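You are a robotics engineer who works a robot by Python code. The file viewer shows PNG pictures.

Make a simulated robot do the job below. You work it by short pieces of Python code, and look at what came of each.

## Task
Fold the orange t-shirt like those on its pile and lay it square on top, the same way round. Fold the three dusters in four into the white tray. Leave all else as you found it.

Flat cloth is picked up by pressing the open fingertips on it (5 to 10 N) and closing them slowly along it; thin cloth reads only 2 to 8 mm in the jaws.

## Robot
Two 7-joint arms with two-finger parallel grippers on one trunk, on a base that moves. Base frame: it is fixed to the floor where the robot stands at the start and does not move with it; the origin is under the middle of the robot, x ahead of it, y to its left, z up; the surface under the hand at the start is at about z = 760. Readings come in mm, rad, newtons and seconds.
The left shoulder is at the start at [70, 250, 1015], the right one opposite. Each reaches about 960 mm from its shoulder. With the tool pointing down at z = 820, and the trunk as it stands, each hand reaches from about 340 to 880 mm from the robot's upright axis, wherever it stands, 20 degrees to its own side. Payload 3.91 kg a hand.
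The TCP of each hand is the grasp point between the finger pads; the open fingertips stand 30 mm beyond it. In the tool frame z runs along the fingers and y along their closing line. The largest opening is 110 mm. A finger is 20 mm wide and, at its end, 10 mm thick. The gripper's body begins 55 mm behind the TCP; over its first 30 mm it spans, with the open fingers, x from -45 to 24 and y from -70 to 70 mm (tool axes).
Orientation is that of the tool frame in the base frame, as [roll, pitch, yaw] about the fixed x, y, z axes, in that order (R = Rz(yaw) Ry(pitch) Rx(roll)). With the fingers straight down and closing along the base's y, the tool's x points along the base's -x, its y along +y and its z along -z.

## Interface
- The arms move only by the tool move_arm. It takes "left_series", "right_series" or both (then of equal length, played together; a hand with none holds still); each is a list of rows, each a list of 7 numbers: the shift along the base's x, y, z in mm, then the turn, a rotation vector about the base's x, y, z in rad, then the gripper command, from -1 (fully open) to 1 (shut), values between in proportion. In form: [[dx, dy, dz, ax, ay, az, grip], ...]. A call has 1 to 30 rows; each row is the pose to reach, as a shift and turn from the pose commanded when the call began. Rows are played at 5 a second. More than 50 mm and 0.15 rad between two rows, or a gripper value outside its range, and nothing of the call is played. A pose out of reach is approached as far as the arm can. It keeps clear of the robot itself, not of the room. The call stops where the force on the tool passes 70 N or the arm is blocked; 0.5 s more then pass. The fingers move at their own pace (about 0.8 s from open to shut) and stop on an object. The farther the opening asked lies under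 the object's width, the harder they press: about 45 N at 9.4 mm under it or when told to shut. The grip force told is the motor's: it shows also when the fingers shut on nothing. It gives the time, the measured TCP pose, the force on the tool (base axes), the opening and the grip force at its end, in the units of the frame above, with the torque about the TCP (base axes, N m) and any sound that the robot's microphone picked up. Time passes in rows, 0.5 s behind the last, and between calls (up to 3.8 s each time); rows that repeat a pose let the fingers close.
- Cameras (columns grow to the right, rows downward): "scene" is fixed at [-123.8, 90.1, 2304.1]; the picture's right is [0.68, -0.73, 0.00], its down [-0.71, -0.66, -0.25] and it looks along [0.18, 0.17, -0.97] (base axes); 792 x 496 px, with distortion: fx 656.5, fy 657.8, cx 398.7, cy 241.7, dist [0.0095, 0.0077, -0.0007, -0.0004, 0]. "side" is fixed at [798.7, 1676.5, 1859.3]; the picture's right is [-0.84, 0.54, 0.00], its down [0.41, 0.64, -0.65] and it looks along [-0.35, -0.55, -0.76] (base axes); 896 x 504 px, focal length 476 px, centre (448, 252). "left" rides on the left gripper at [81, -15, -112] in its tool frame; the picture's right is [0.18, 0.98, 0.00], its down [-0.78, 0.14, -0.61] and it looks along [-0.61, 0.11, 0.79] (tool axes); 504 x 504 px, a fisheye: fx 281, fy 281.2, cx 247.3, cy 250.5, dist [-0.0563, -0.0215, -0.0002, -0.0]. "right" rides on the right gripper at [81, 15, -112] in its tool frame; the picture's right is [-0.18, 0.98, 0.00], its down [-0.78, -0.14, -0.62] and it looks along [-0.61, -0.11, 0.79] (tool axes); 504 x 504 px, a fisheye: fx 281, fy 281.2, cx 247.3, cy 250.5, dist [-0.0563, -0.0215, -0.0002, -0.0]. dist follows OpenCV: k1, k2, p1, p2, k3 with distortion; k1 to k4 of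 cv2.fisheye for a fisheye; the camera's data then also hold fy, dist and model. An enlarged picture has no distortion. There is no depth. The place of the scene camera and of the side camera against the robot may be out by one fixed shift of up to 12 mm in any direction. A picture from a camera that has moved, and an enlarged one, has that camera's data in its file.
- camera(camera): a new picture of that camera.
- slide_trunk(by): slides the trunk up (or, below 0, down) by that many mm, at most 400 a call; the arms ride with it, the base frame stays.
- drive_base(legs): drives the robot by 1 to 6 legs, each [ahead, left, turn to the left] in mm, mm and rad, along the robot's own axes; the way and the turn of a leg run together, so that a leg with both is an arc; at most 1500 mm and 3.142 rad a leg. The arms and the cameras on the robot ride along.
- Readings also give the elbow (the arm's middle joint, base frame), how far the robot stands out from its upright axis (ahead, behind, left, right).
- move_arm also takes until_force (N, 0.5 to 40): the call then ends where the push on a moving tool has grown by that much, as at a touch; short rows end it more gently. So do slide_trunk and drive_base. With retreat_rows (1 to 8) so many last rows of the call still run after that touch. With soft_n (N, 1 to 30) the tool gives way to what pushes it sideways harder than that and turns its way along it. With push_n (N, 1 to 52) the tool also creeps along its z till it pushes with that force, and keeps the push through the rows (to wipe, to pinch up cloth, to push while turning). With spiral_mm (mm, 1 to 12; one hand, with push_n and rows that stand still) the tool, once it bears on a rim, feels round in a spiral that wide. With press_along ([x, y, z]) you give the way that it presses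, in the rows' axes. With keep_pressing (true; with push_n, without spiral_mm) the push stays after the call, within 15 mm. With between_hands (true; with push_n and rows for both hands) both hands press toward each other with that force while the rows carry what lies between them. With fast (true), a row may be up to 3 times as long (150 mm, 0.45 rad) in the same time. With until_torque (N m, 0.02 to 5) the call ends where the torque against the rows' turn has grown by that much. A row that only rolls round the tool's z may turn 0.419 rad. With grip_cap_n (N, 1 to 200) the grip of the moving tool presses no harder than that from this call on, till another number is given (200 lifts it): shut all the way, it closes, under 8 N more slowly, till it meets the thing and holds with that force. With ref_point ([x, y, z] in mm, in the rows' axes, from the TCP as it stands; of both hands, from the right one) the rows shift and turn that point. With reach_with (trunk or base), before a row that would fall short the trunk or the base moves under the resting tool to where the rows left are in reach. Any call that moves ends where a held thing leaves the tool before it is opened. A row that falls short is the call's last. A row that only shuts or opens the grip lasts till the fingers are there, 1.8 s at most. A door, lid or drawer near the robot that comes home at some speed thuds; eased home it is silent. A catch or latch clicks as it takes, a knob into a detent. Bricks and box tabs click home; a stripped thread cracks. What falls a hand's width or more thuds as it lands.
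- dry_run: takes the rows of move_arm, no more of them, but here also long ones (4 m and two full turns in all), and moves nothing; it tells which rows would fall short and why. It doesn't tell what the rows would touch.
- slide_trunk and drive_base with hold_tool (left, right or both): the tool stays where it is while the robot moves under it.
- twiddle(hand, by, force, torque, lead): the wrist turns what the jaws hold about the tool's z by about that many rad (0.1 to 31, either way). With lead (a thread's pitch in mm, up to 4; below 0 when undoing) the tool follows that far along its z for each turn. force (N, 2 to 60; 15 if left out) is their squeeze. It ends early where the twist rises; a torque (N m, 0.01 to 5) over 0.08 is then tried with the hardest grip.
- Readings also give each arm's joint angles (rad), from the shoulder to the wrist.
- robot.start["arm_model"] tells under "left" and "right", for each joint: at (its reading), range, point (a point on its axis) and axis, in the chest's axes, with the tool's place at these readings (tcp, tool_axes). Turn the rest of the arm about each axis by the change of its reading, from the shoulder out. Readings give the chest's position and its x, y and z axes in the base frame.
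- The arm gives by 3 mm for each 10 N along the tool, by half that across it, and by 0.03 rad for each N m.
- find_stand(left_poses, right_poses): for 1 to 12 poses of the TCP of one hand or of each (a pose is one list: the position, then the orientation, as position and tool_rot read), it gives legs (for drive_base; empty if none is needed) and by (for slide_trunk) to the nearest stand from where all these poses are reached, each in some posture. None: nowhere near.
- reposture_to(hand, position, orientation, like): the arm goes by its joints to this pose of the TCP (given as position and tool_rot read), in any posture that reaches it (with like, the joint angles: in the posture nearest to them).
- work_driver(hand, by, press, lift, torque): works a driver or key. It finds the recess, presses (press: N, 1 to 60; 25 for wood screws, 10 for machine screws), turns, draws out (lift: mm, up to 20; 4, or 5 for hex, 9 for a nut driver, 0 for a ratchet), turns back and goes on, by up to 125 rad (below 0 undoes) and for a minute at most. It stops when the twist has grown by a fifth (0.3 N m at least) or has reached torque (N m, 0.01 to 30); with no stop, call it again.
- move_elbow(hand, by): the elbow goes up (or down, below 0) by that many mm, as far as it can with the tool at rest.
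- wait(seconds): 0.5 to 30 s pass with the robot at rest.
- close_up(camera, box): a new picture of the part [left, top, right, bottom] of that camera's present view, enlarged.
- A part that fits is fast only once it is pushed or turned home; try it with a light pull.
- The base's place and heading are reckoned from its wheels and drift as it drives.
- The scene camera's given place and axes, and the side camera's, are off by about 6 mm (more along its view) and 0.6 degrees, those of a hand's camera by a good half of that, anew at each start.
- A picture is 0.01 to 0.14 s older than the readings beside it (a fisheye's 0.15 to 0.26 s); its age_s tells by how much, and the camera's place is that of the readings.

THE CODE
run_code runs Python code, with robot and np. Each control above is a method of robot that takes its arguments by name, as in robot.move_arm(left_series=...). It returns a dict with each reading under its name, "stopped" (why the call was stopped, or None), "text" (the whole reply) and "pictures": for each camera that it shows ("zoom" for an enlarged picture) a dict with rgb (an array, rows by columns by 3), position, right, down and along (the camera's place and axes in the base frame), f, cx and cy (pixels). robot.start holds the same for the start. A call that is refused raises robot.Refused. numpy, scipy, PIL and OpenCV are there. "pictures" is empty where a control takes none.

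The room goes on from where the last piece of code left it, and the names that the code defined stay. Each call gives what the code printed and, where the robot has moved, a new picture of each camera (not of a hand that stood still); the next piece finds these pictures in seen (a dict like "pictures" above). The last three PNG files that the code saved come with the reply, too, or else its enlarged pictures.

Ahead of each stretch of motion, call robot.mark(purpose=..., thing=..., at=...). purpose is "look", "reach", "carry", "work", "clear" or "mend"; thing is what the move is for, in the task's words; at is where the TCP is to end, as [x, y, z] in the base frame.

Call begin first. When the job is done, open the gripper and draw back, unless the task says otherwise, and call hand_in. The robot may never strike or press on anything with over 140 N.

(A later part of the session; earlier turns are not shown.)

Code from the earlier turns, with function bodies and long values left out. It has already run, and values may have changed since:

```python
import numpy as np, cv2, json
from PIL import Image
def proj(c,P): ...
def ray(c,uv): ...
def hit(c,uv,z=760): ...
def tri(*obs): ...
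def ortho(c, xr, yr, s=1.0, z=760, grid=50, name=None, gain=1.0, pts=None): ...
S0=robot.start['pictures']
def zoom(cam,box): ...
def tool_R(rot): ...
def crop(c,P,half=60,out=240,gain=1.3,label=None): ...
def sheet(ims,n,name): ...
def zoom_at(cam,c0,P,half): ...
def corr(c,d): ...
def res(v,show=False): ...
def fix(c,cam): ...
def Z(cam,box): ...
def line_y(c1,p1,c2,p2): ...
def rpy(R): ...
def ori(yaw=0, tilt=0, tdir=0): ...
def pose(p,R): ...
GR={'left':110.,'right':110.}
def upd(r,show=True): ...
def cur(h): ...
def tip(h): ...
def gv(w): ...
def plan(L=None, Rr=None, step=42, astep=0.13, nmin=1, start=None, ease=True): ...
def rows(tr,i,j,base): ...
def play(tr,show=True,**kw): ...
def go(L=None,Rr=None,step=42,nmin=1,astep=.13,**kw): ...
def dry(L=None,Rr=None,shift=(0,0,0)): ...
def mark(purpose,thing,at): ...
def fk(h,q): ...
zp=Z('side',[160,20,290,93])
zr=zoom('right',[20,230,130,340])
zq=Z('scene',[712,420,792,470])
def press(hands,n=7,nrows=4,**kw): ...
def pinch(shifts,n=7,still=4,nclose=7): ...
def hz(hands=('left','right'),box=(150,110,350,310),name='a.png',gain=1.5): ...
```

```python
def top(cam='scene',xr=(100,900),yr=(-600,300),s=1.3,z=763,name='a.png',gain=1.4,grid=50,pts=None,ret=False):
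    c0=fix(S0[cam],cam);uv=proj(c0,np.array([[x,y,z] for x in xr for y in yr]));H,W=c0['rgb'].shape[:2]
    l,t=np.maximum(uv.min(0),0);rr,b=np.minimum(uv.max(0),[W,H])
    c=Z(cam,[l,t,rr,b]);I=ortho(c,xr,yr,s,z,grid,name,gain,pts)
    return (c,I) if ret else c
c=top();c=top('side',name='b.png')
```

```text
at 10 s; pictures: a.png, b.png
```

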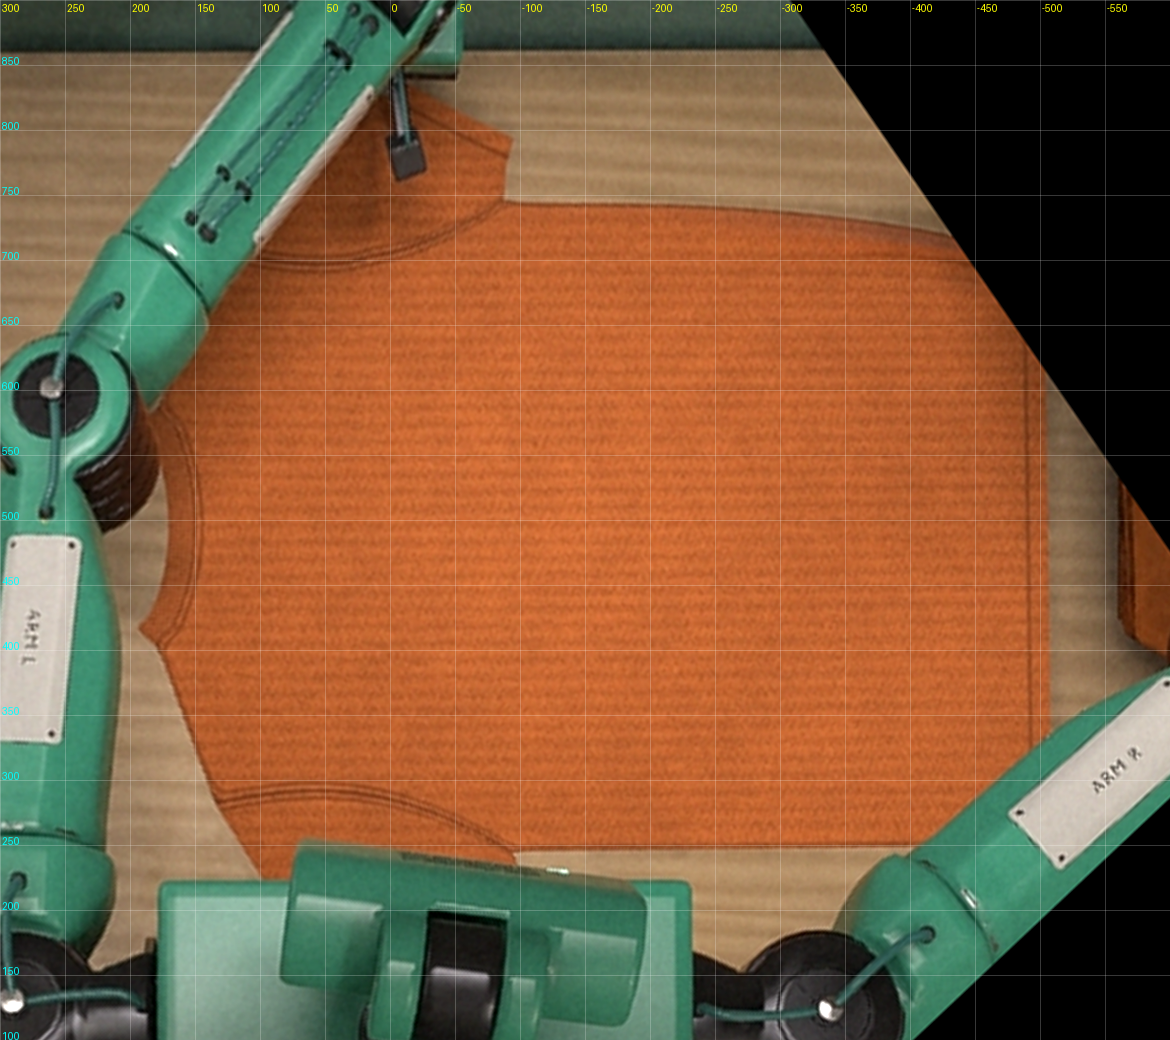

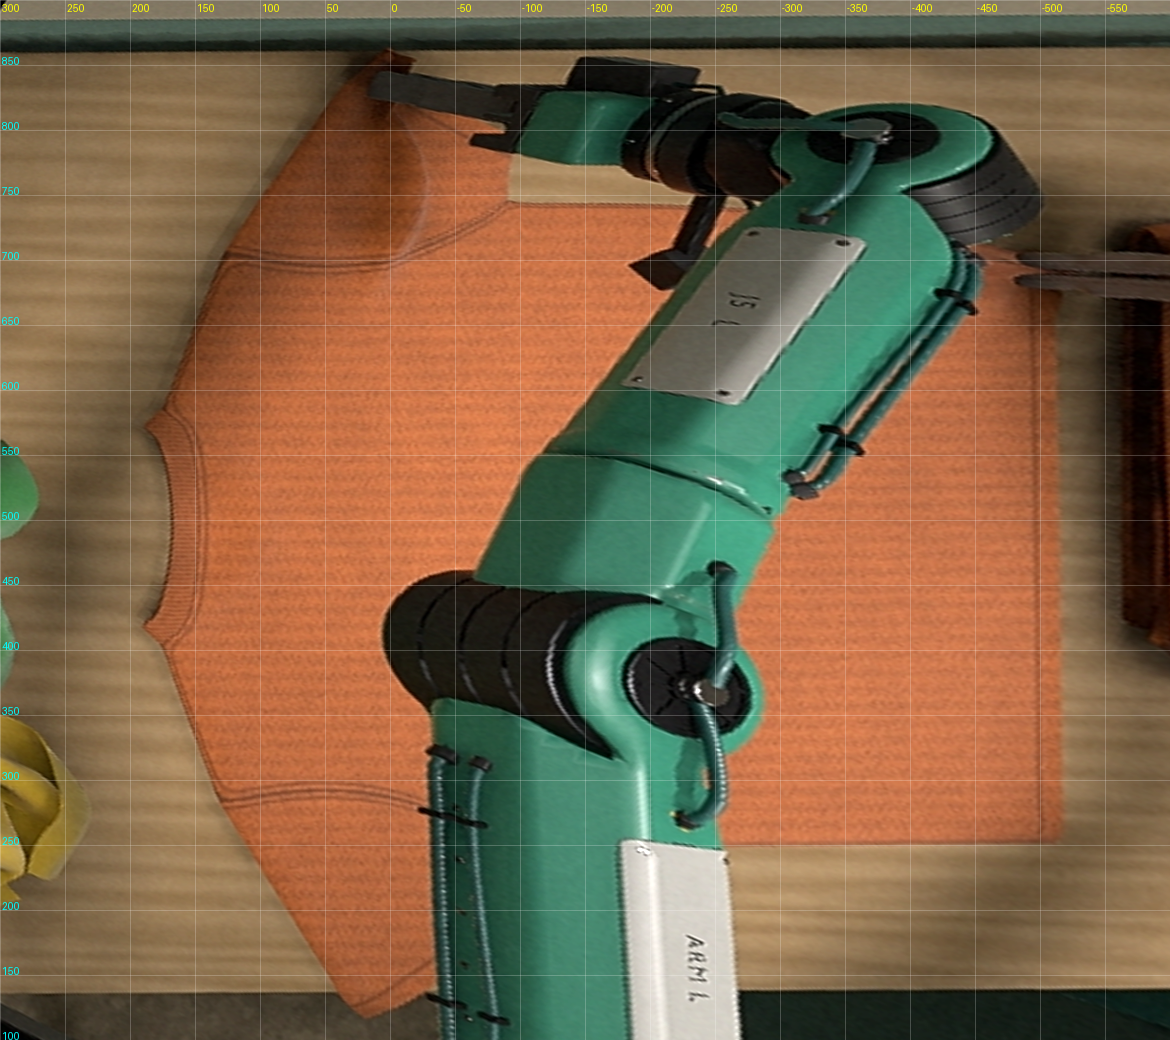

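```python
mark('work','orange t-shirt',(421,10,797))
Lw=[((802,10,838),ori(0,18,0)),((722,10,900),ori(0,24,0)),((636,10,915),ori(0,30,0)),((540,10,882),ori(0,37,0)),((472,10,822),ori(0,43,0)),((442,10,777),ori(0,45,0))]
Rw=[((686,-489,786),ori(-90,7,0)),((664,-489,807),ori(-90,16,0)),((638,-489,812),ori(-90,24,0)),((612,-489,802),ori(-90,33,0)),((596,-489,786),ori(-90,39,0)),((589,-489,773),ori(-90,42,0))]
r=go(Lw,Rw,step=28)
c=top();c=top('side',name='b.png')
```

```text
t 15.1 stopped None
  left tip [442.1   9.8 775.2] F [ 1.8 -0.5  6. ] open 2.9 gf 44.9 q [ 1.51  0.26 -1.81  2.36  0.67 -1.85  2.08]
  right tip [ 587.8 -489.4  769.3] F [-0.1  3.2  2. ] open 3.6 gf 45.2 q [ 1.39  1.52 -1.6   2.02  0.99 -0.77  2.32]
   left joints allow a turn about the tool's z of: [3.665, -1.222] | right joints allow a turn about the tool's z of: [0.698, -5.236]
at 15 s; pictures: scene, right, left, side, a.png, b.png
```

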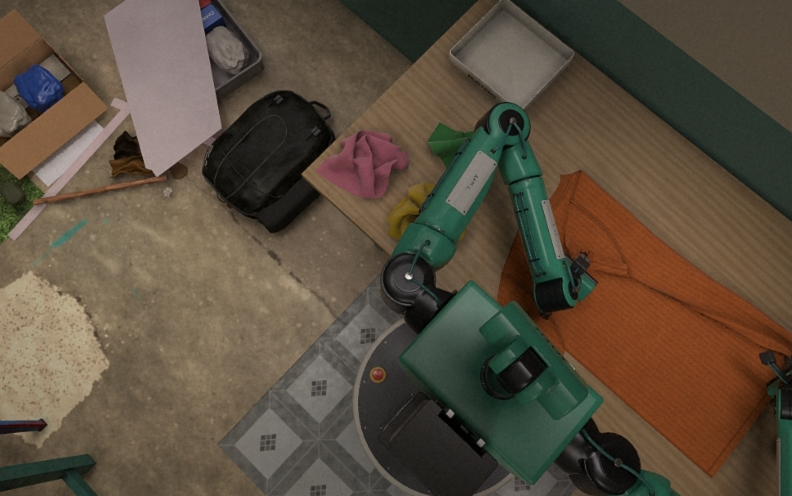

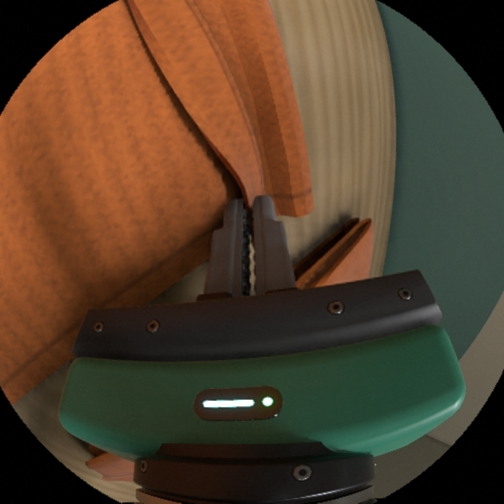

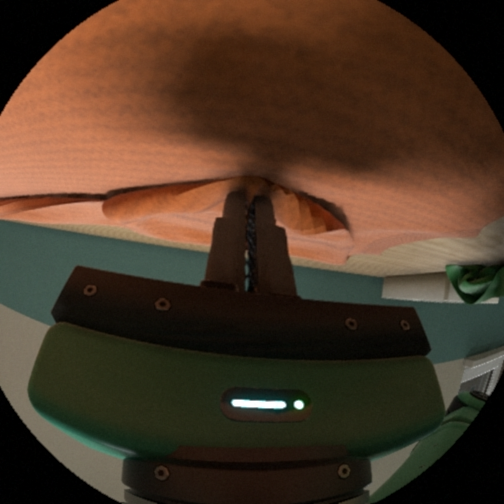

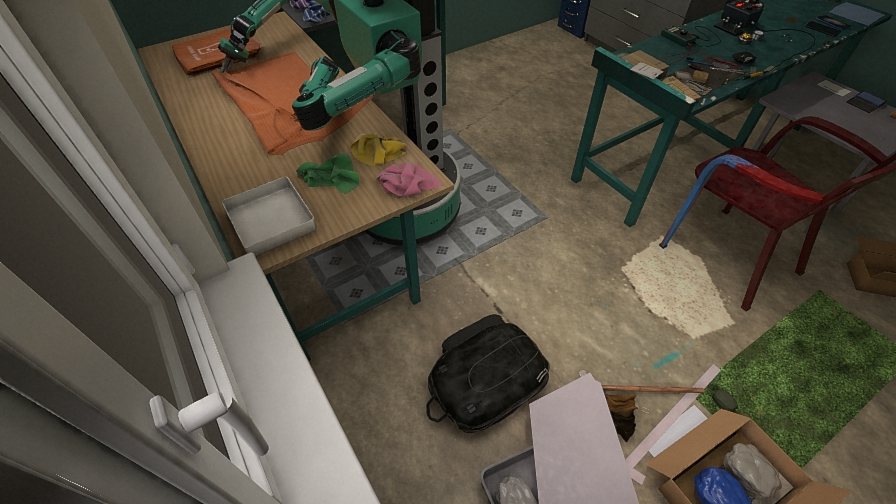

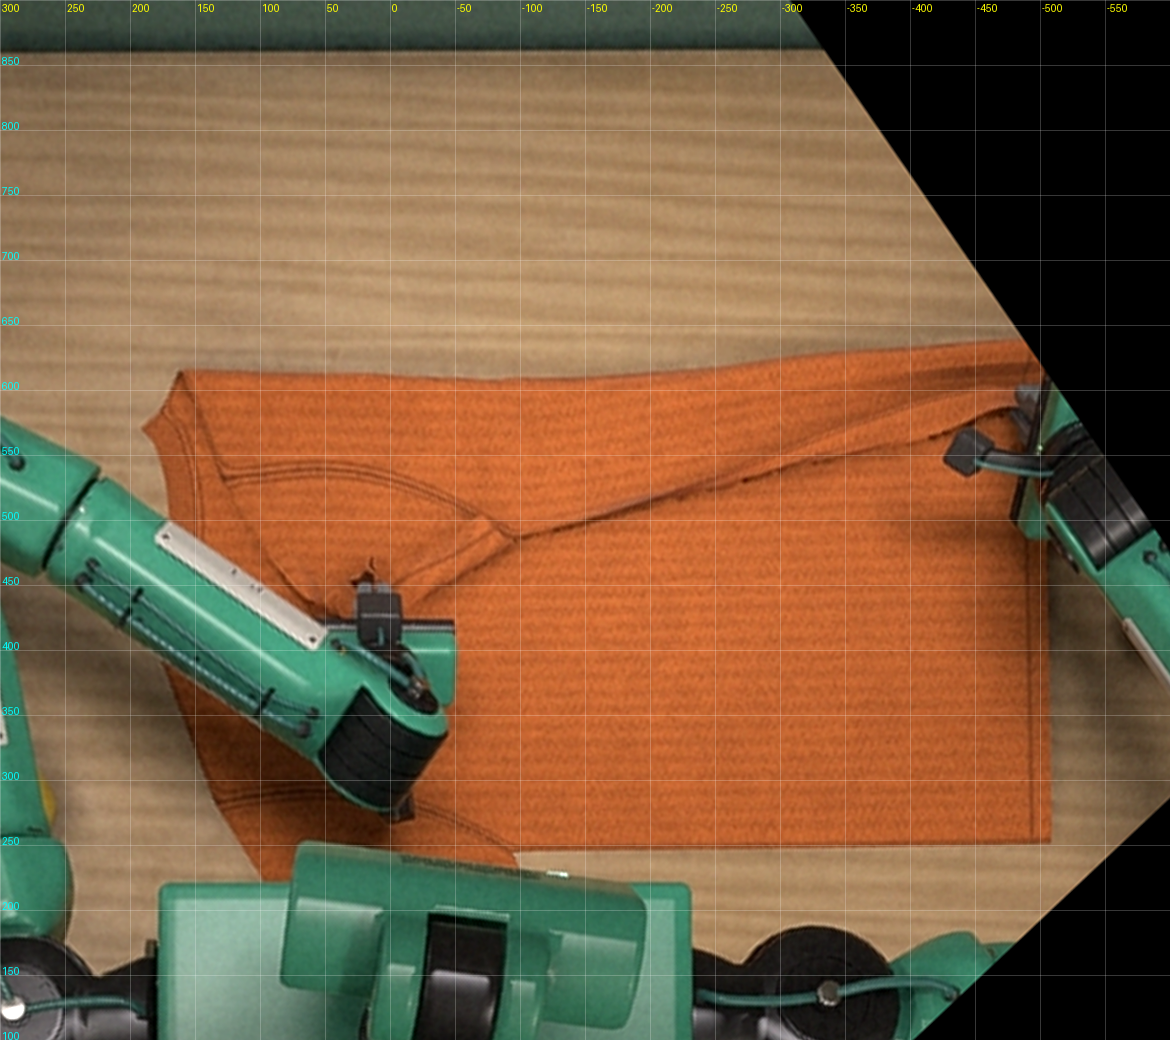

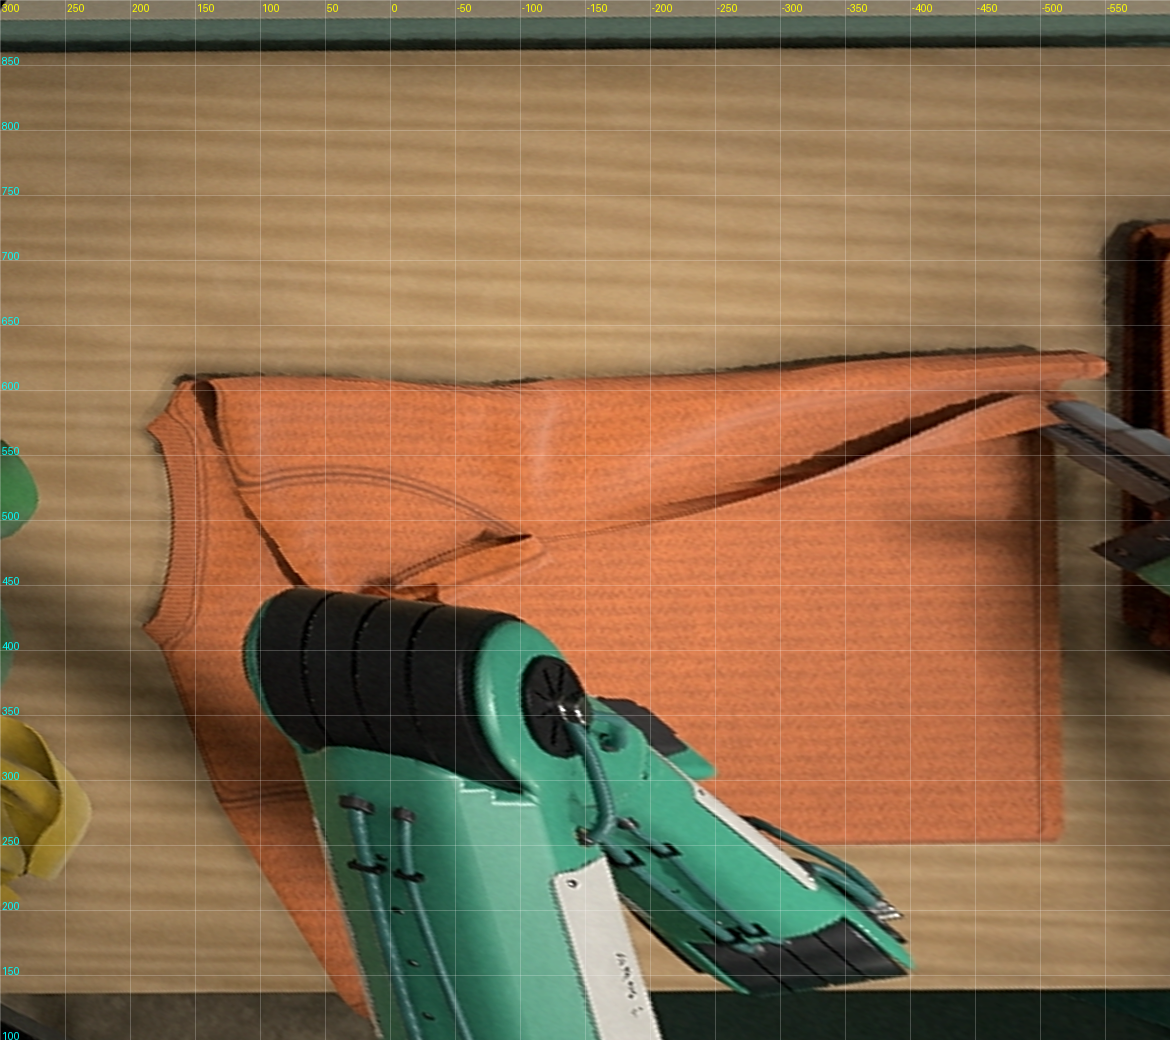

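```python
mark('work','orange t-shirt',(467,10,808))
r=go([((480,10,850),ori(0,38,0)),((500,10,850),ori(0,36,0)),((488,10,786),ori(0,36,0))],[((584,-489,774),ori(-90,42,0)),((580,-489,775),ori(-90,43,0)),((576,-489,775),ori(-90,44,0))],step=28)
c=top(xr=(200,750));c=top('side',xr=(200,750),name='b.png')
```

```text
t 17.0 stopped None
  left tip [487.7  10.6 784.5] F [ 0.3 -0.1  0.4] open 2.9 gf 45.4 q [ 1.59  0.34 -1.74  2.23  0.89 -1.65  1.92]
  right tip [ 576.3 -489.2  774.8] F [0.2 3.2 0.7] open 3.6 gf 44.9 q [ 1.38  1.55 -1.6   2.06  0.94 -0.76  2.36]
   left joints allow a turn about the tool's z of: [5.061, -1.396] | right joints allow a turn about the tool's z of: [0.524, -5.236]
at 17 s; pictures: scene, right, left, side, a.png, b.png
```

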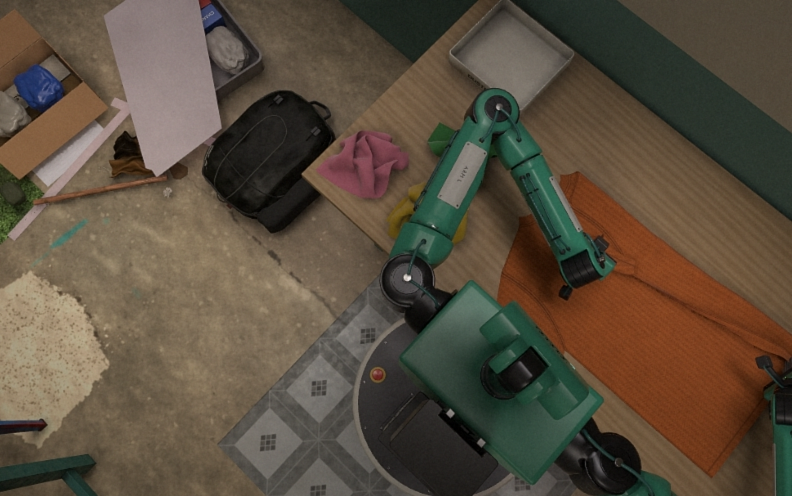

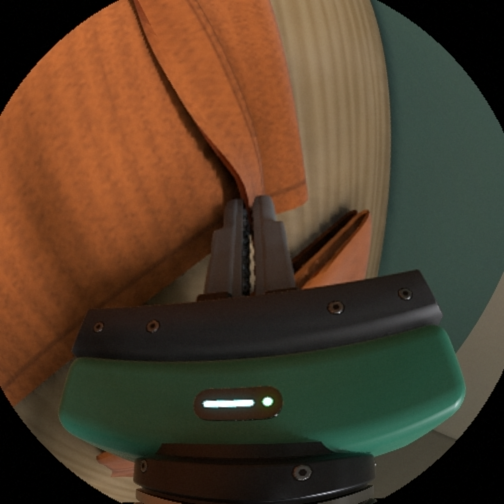

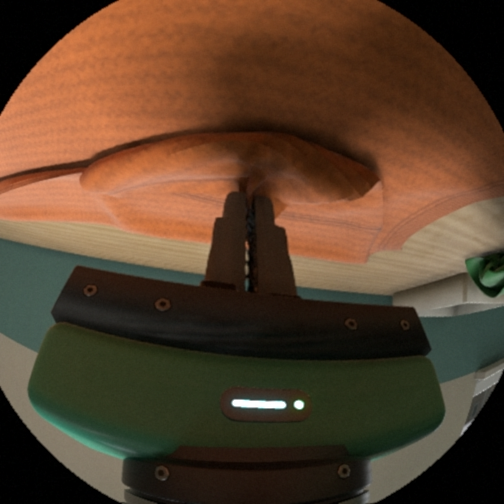

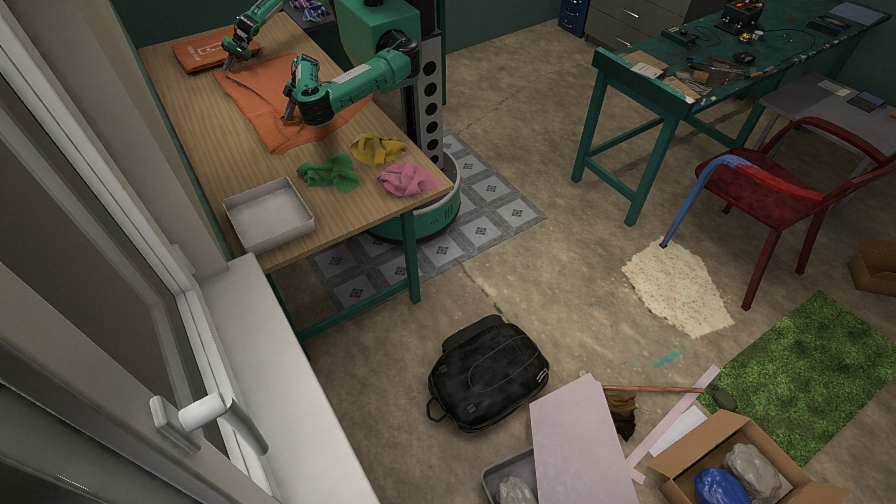

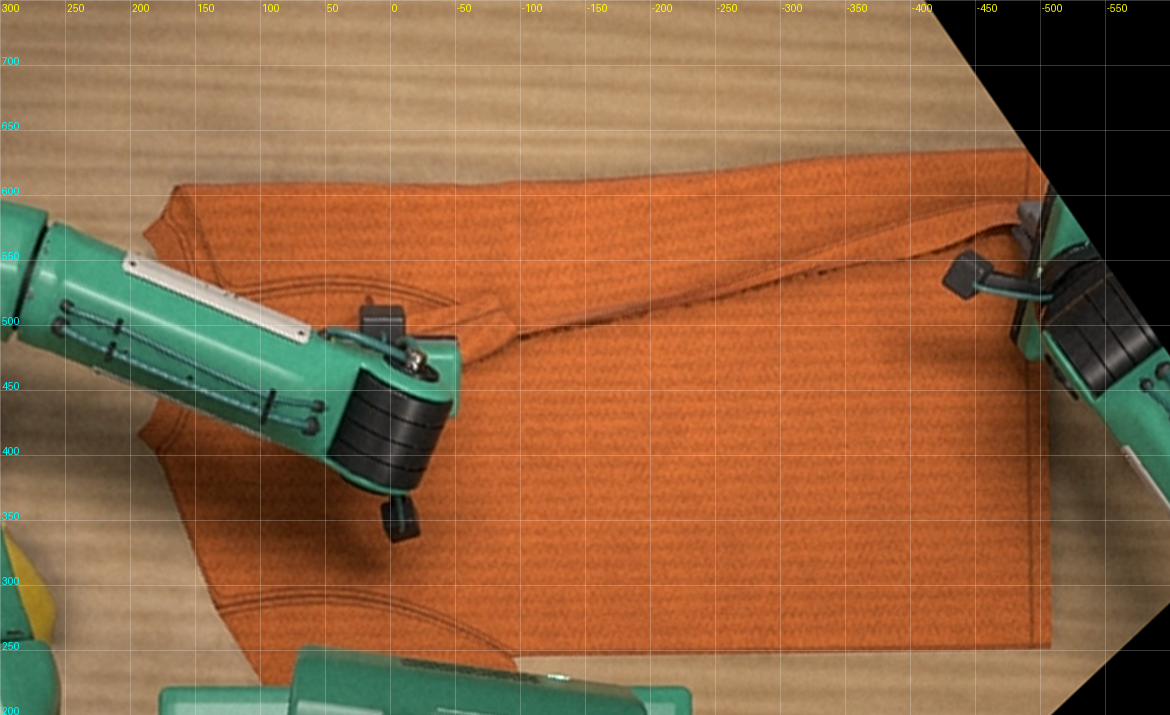

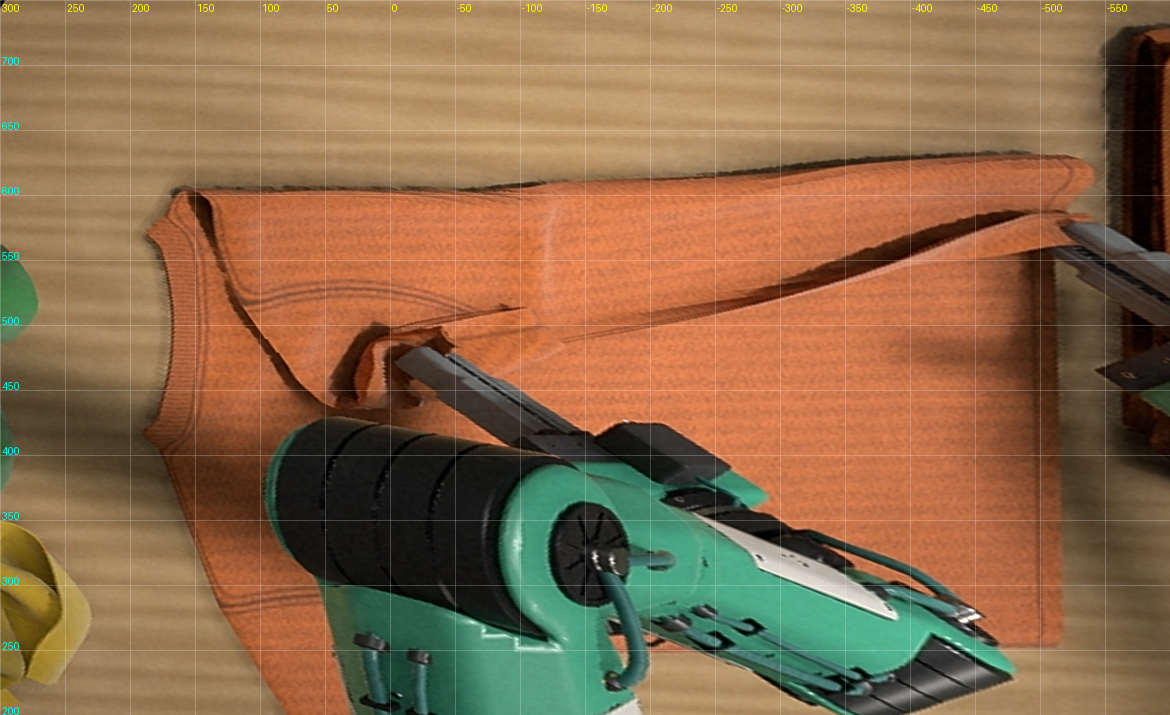

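```python
mark('mend','orange t-shirt',(690,10,955))
r=go([((560,10,880),ori(0,34,0)),((640,10,925),ori(0,32,0)),((700,10,925),ori(0,32,0))],[((592,-489,790),ori(-90,40,0)),((615,-489,802),ori(-90,36,0)),((635,-489,806),ori(-90,34,0))],step=32)
c=top(xr=(200,850));z=Z('side',[170,40,350,170]);Image.fromarray(np.clip(z['rgb']*1.5,0,255).astype(np.uint8)).save('b.png')
```

```text
t 19.6 stopped None
  left tip [700.3   9.5 924.9] F [ 0.1 -0.4  0. ] open 2.9 gf 45.0 q [ 1.74  0.32 -1.54  1.58  1.2  -1.48  1.27]
  right tip [ 634.9 -488.9  805.9] F [-0.3  3.6  0.7] open 3.6 gf 45.0 q [ 1.47  1.37 -1.52  1.85  1.22 -1.    2.14]
   left joints allow a turn about the tool's z of: [4.189, -2.269] | right joints allow a turn about the tool's z of: [0.873, -5.061]
at 20 s; pictures: scene, right, left, side, a.png, b.png
```

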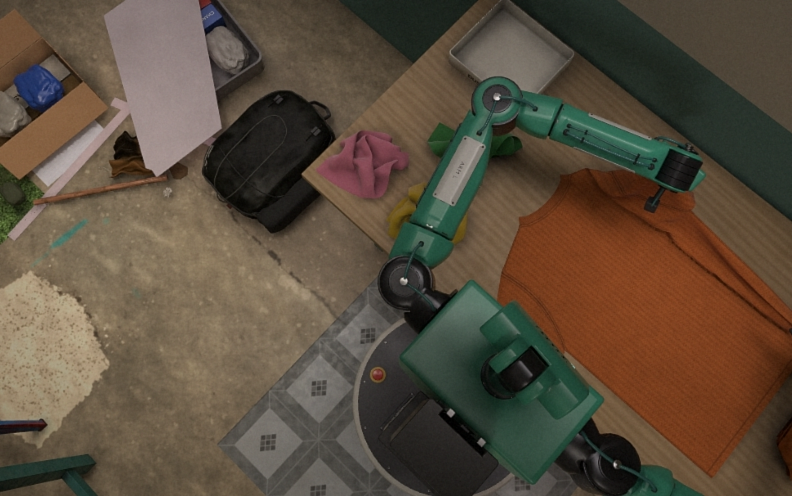

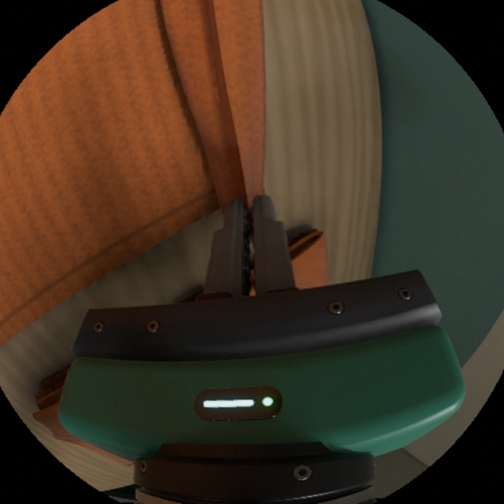

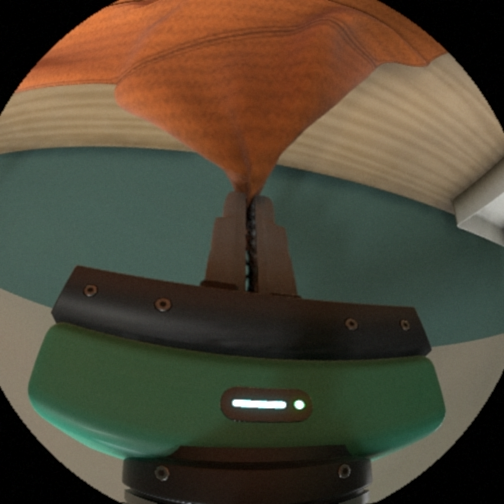

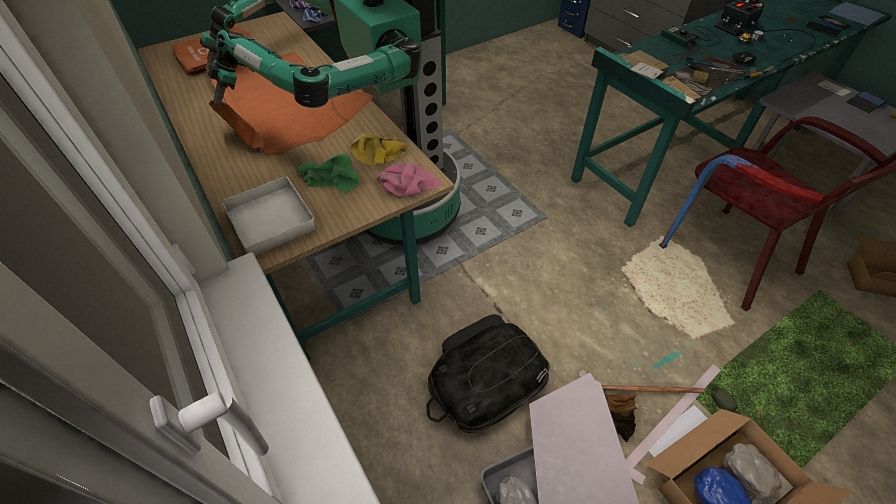

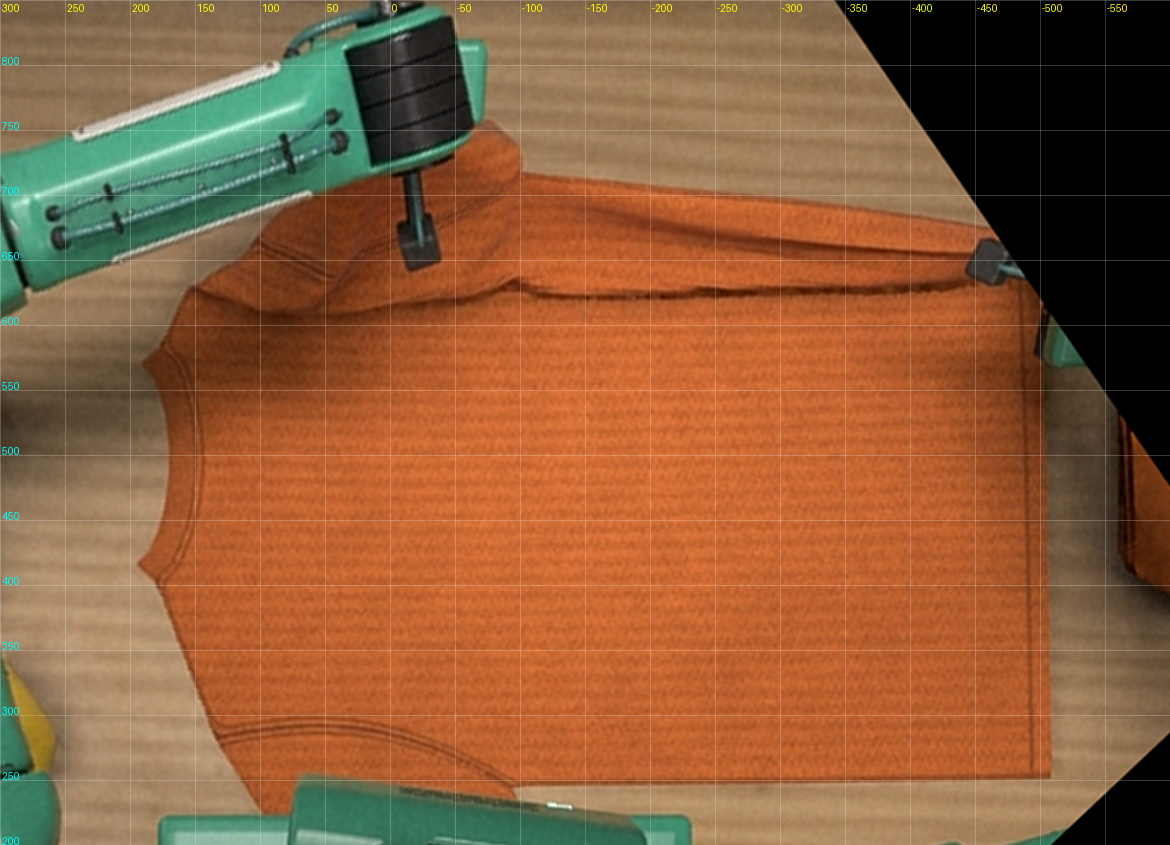

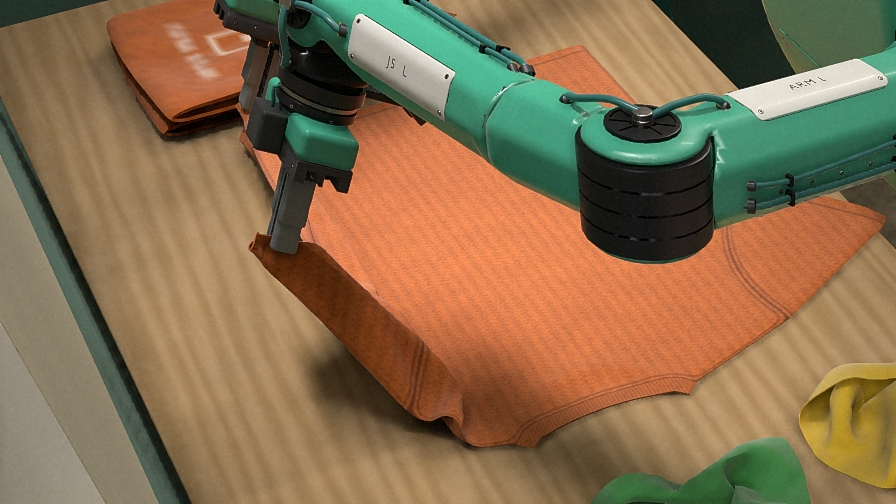

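```python
mark('mend','orange t-shirt',(800,10,870))
r=go([((765,10,895),ori(0,28,0)),((815,10,842),ori(0,24,0))],[((660,-489,800),ori(-90,26,0)),((680,-489,788),ori(-90,18,0))],step=32)
c=top(xr=(200,850));z=Z('side',[170,40,350,170]);Image.fromarray(np.clip(z['rgb']*1.5,0,255).astype(np.uint8)).save('b.png')
```

```text
t 21.6 stopped None
  left tip [815.1  10.5 842. ] F [-0.2 -0.3  0.3] open 2.9 gf 45.2 q [ 1.61  0.13 -1.55  1.01  1.26 -1.34  0.91]
  right tip [ 680.1 -488.9  788.5] F [-1.1  4.5  0.8] open 3.6 gf 45.0 q [ 1.55  1.14 -1.58  1.52  1.44 -1.24  1.97]
   left joints allow a turn about the tool's z of: [3.84, -2.094] | right joints allow a turn about the tool's z of: [1.047, -4.887]
at 22 s; pictures: scene, right, left, side, a.png, b.png
```

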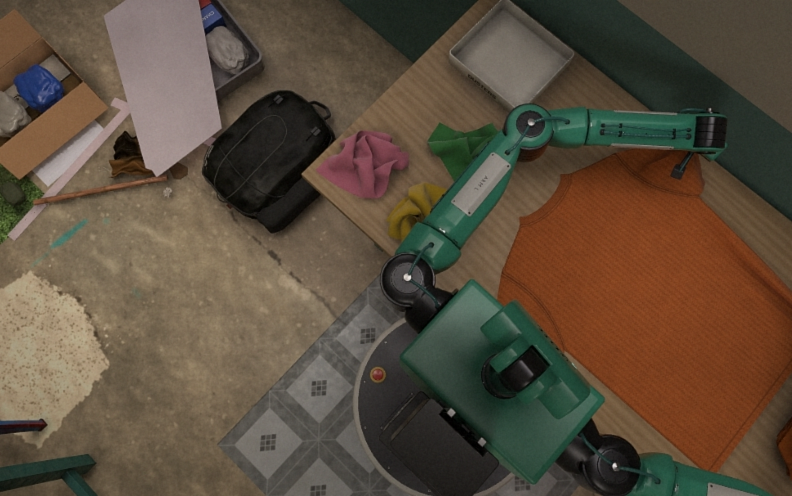

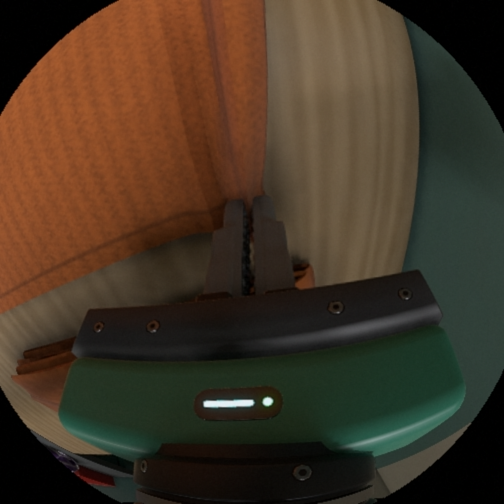

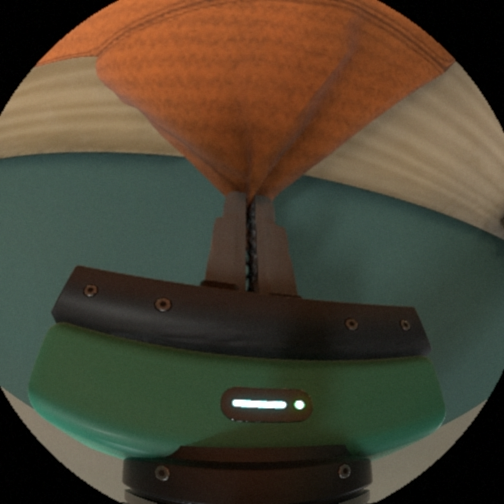

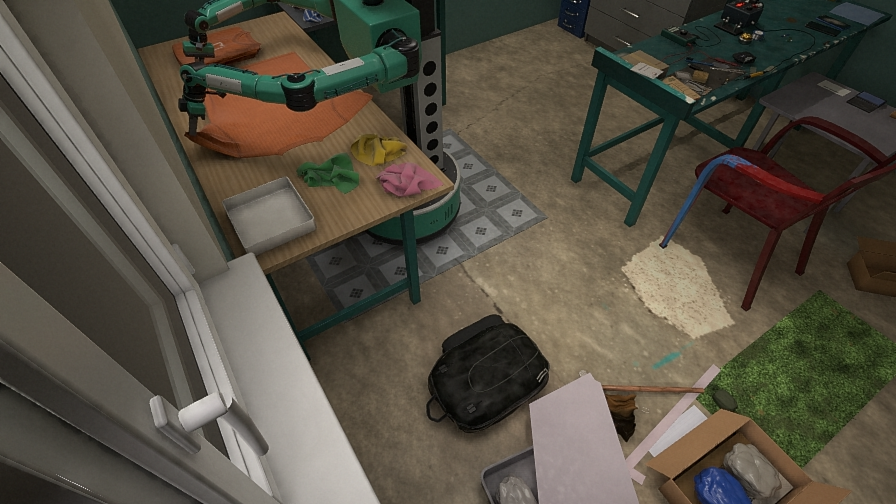

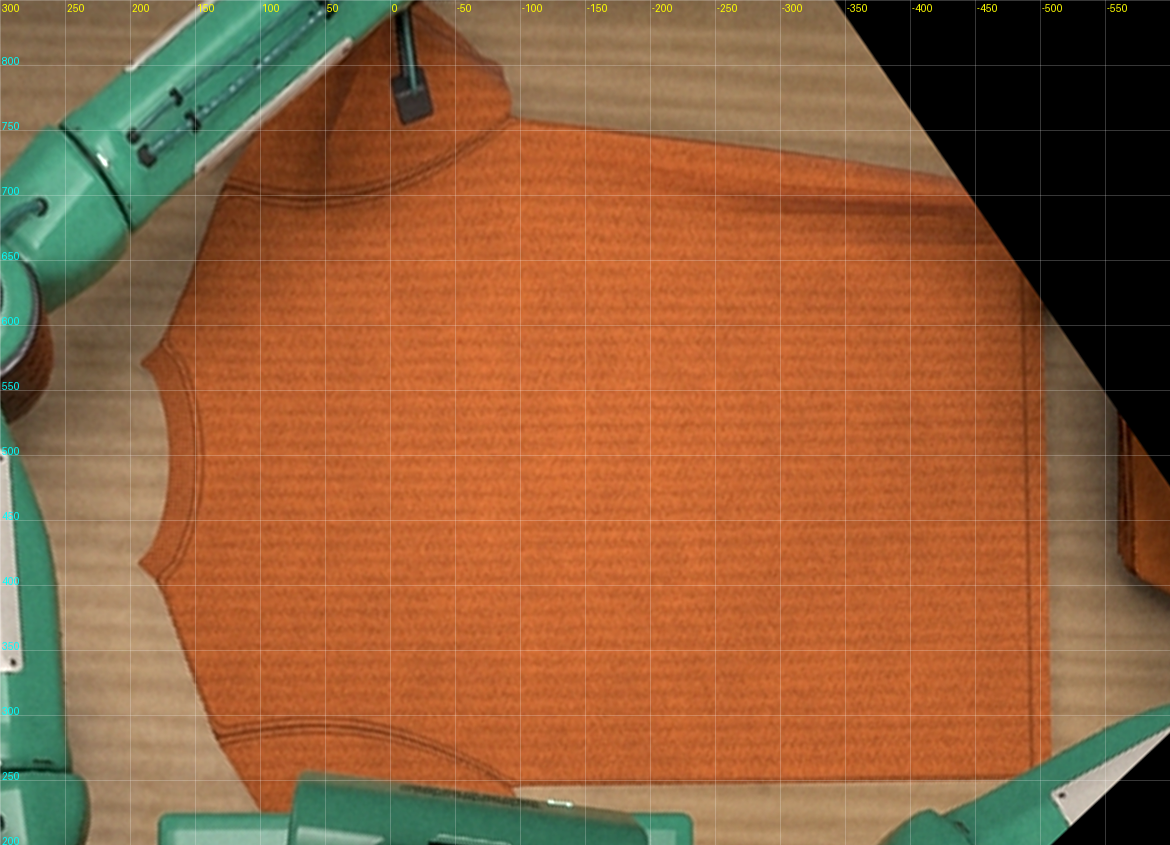

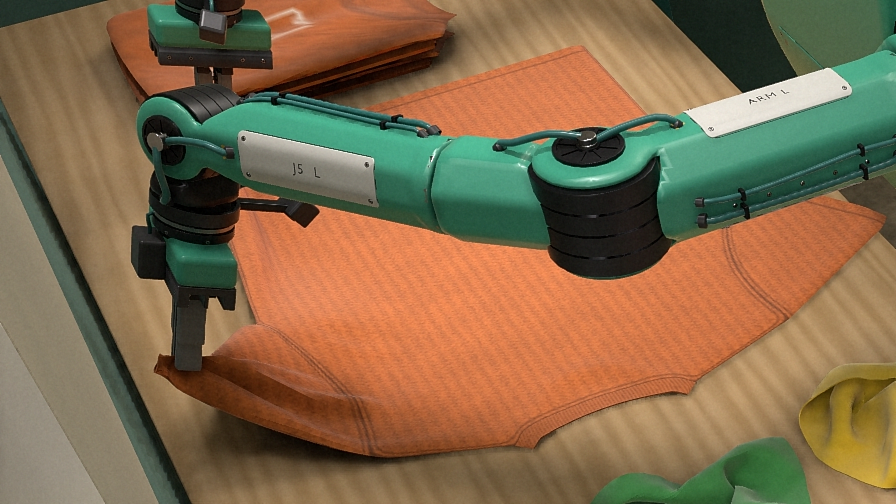

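```python
Lw=[((740,10,905),ori(0,32,0)),((650,10,920),ori(0,42,0)),((570,10,885),ori(0,50,0)),((515,10,835),ori(0,55,0)),((480,10,797),ori(0,56,0))]
Rw=[((660,-489,804),ori(-90,24,0)),((635,-489,810),ori(-90,31,0)),((607,-489,800),ori(-90,38,0)),((588,-489,787),ori(-90,42,0)),((578,-489,776),ori(-90,44,0))]
d=dry(Lw,Rw)
if 'every row' in d['text']:
    mark('work','orange t-shirt',(455,10,814))
    r=go(Lw,Rw,step=28)
    c=top(xr=(200,750));c=top('side',xr=(200,750),name='b.png')
```

```text
every row is in reach
t 26.4 stopped None
  left tip [479.4   9.8 797.6] F [ 0.4 -0.2  0.7] open 2.9 gf 45.0 q [ 1.57  0.25 -1.88  2.33  0.51 -1.87  2.07]
  right tip [ 578.1 -489.   775. ] F [0.3 2.9 1.2] open 3.6 gf 45.1 q [ 1.4   1.55 -1.61  2.05  0.94 -0.76  2.36]
   left joints allow a turn about the tool's z of: [2.967, -1.396] | right joints allow a turn about the tool's z of: [0.524, -5.236]
at 27 s; pictures: scene, right, left, side, a.png, b.png
```

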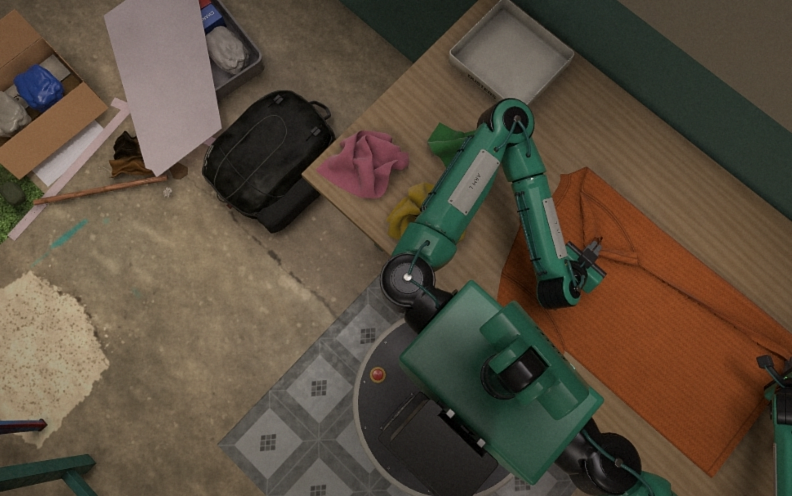

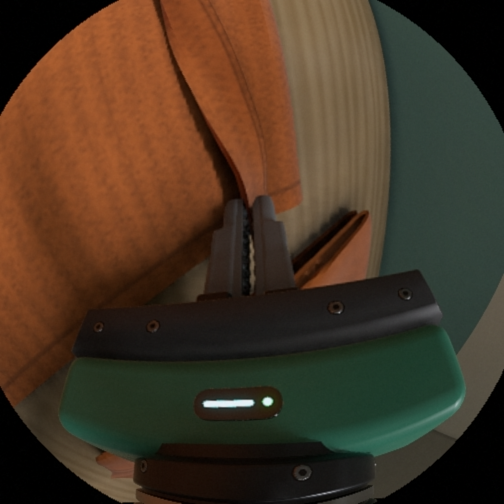

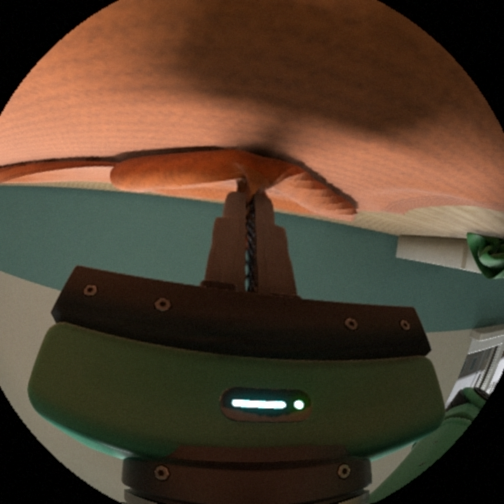

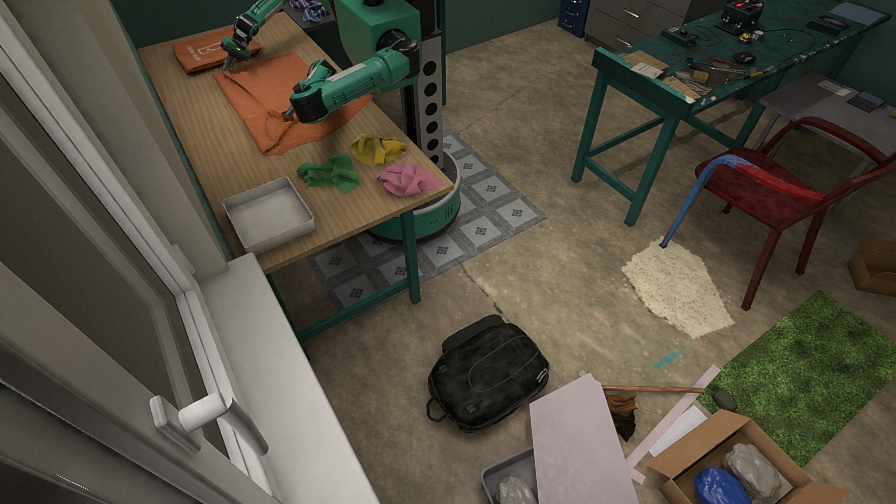

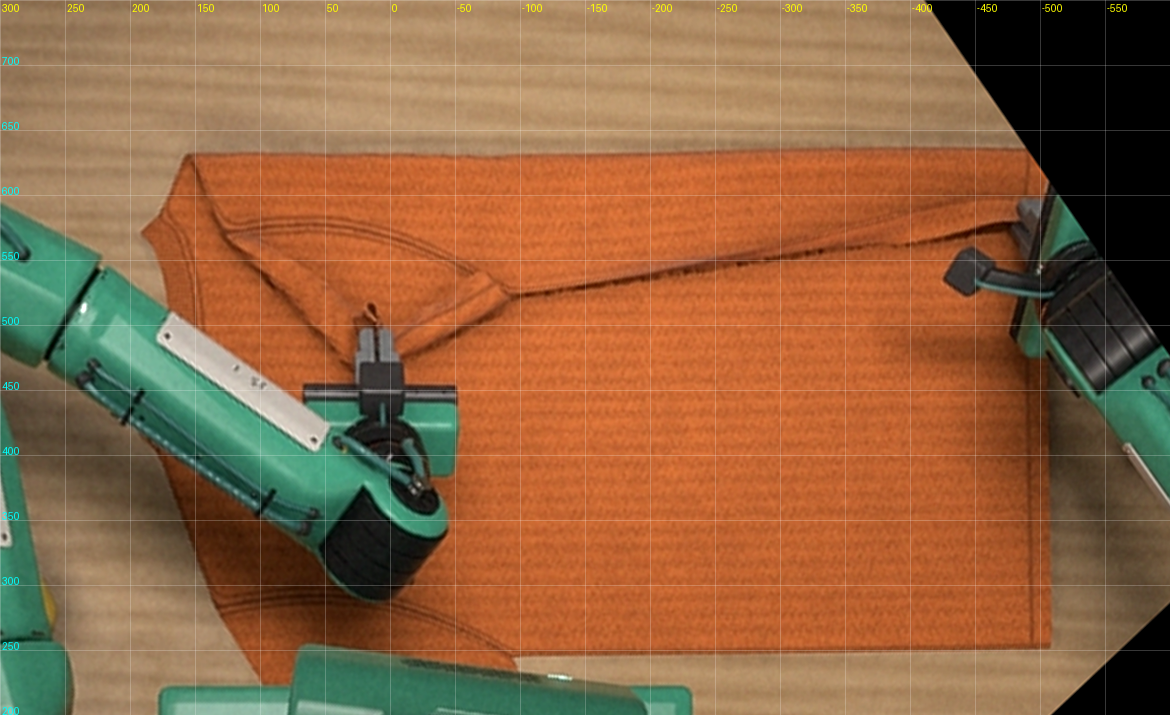

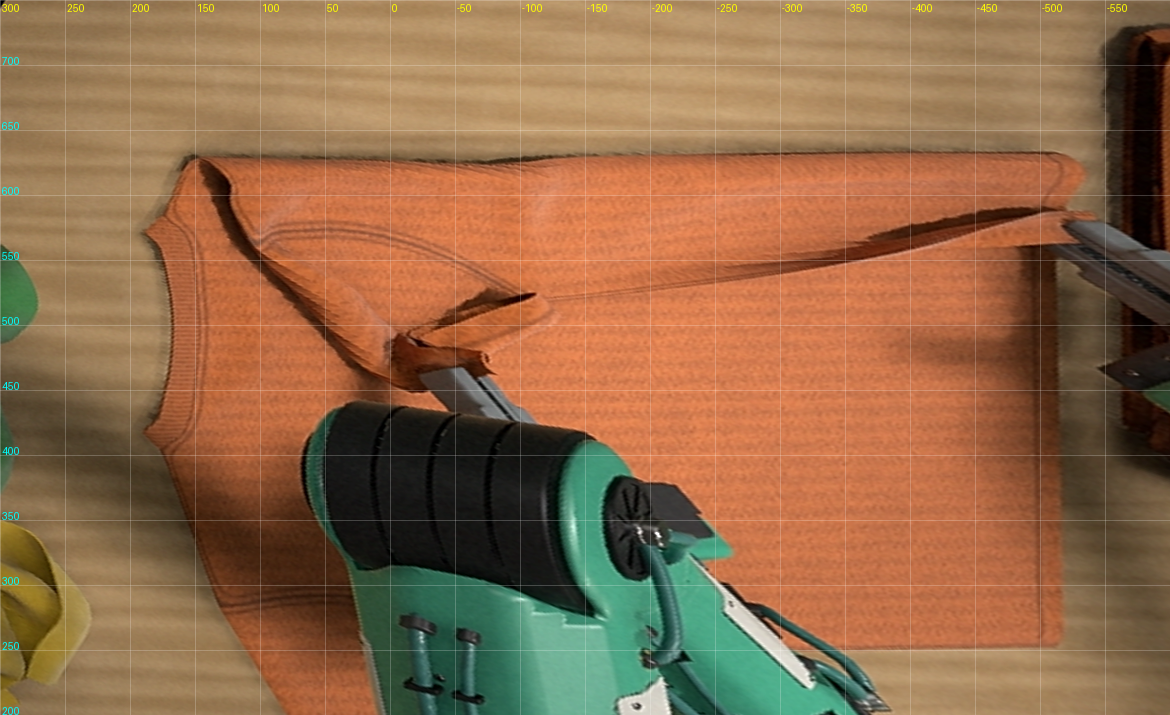

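```python
mark('clear','orange t-shirt',(440,10,880))
r=go([((474,10,798),None,36),((455,10,815),ori(0,52,0),44),((440,10,870),ori(0,35,0),44)],[((570,-489,780),None,24),((548,-489,796),ori(-90,42,0),36),((500,-489,860),ori(-90,20,0),38)],step=25,nmin=9)
c=top(xr=(200,750));c=top('side',xr=(100,750),name='b.png')
```

```text
t 29.7 stopped None
  left tip [440.5  10.  869.1] F [0.  0.  0.1] open 43.9 gf 0.0 q [ 1.75  0.31 -1.6   2.34  1.15 -1.74  2.  ]
  right tip [ 500.5 -490.2  859.3] F [-0.8  4.   1.1] open 37.4 gf 0.2 q [ 1.54  1.57 -1.39  2.07  1.46 -1.4   2.08]
   left joints allow a turn about the tool's z of: [5.236, -1.047] | right joints allow a turn about the tool's z of: [0.873, -5.061]
at 30 s; pictures: scene, right, left, side, a.png, b.png
```

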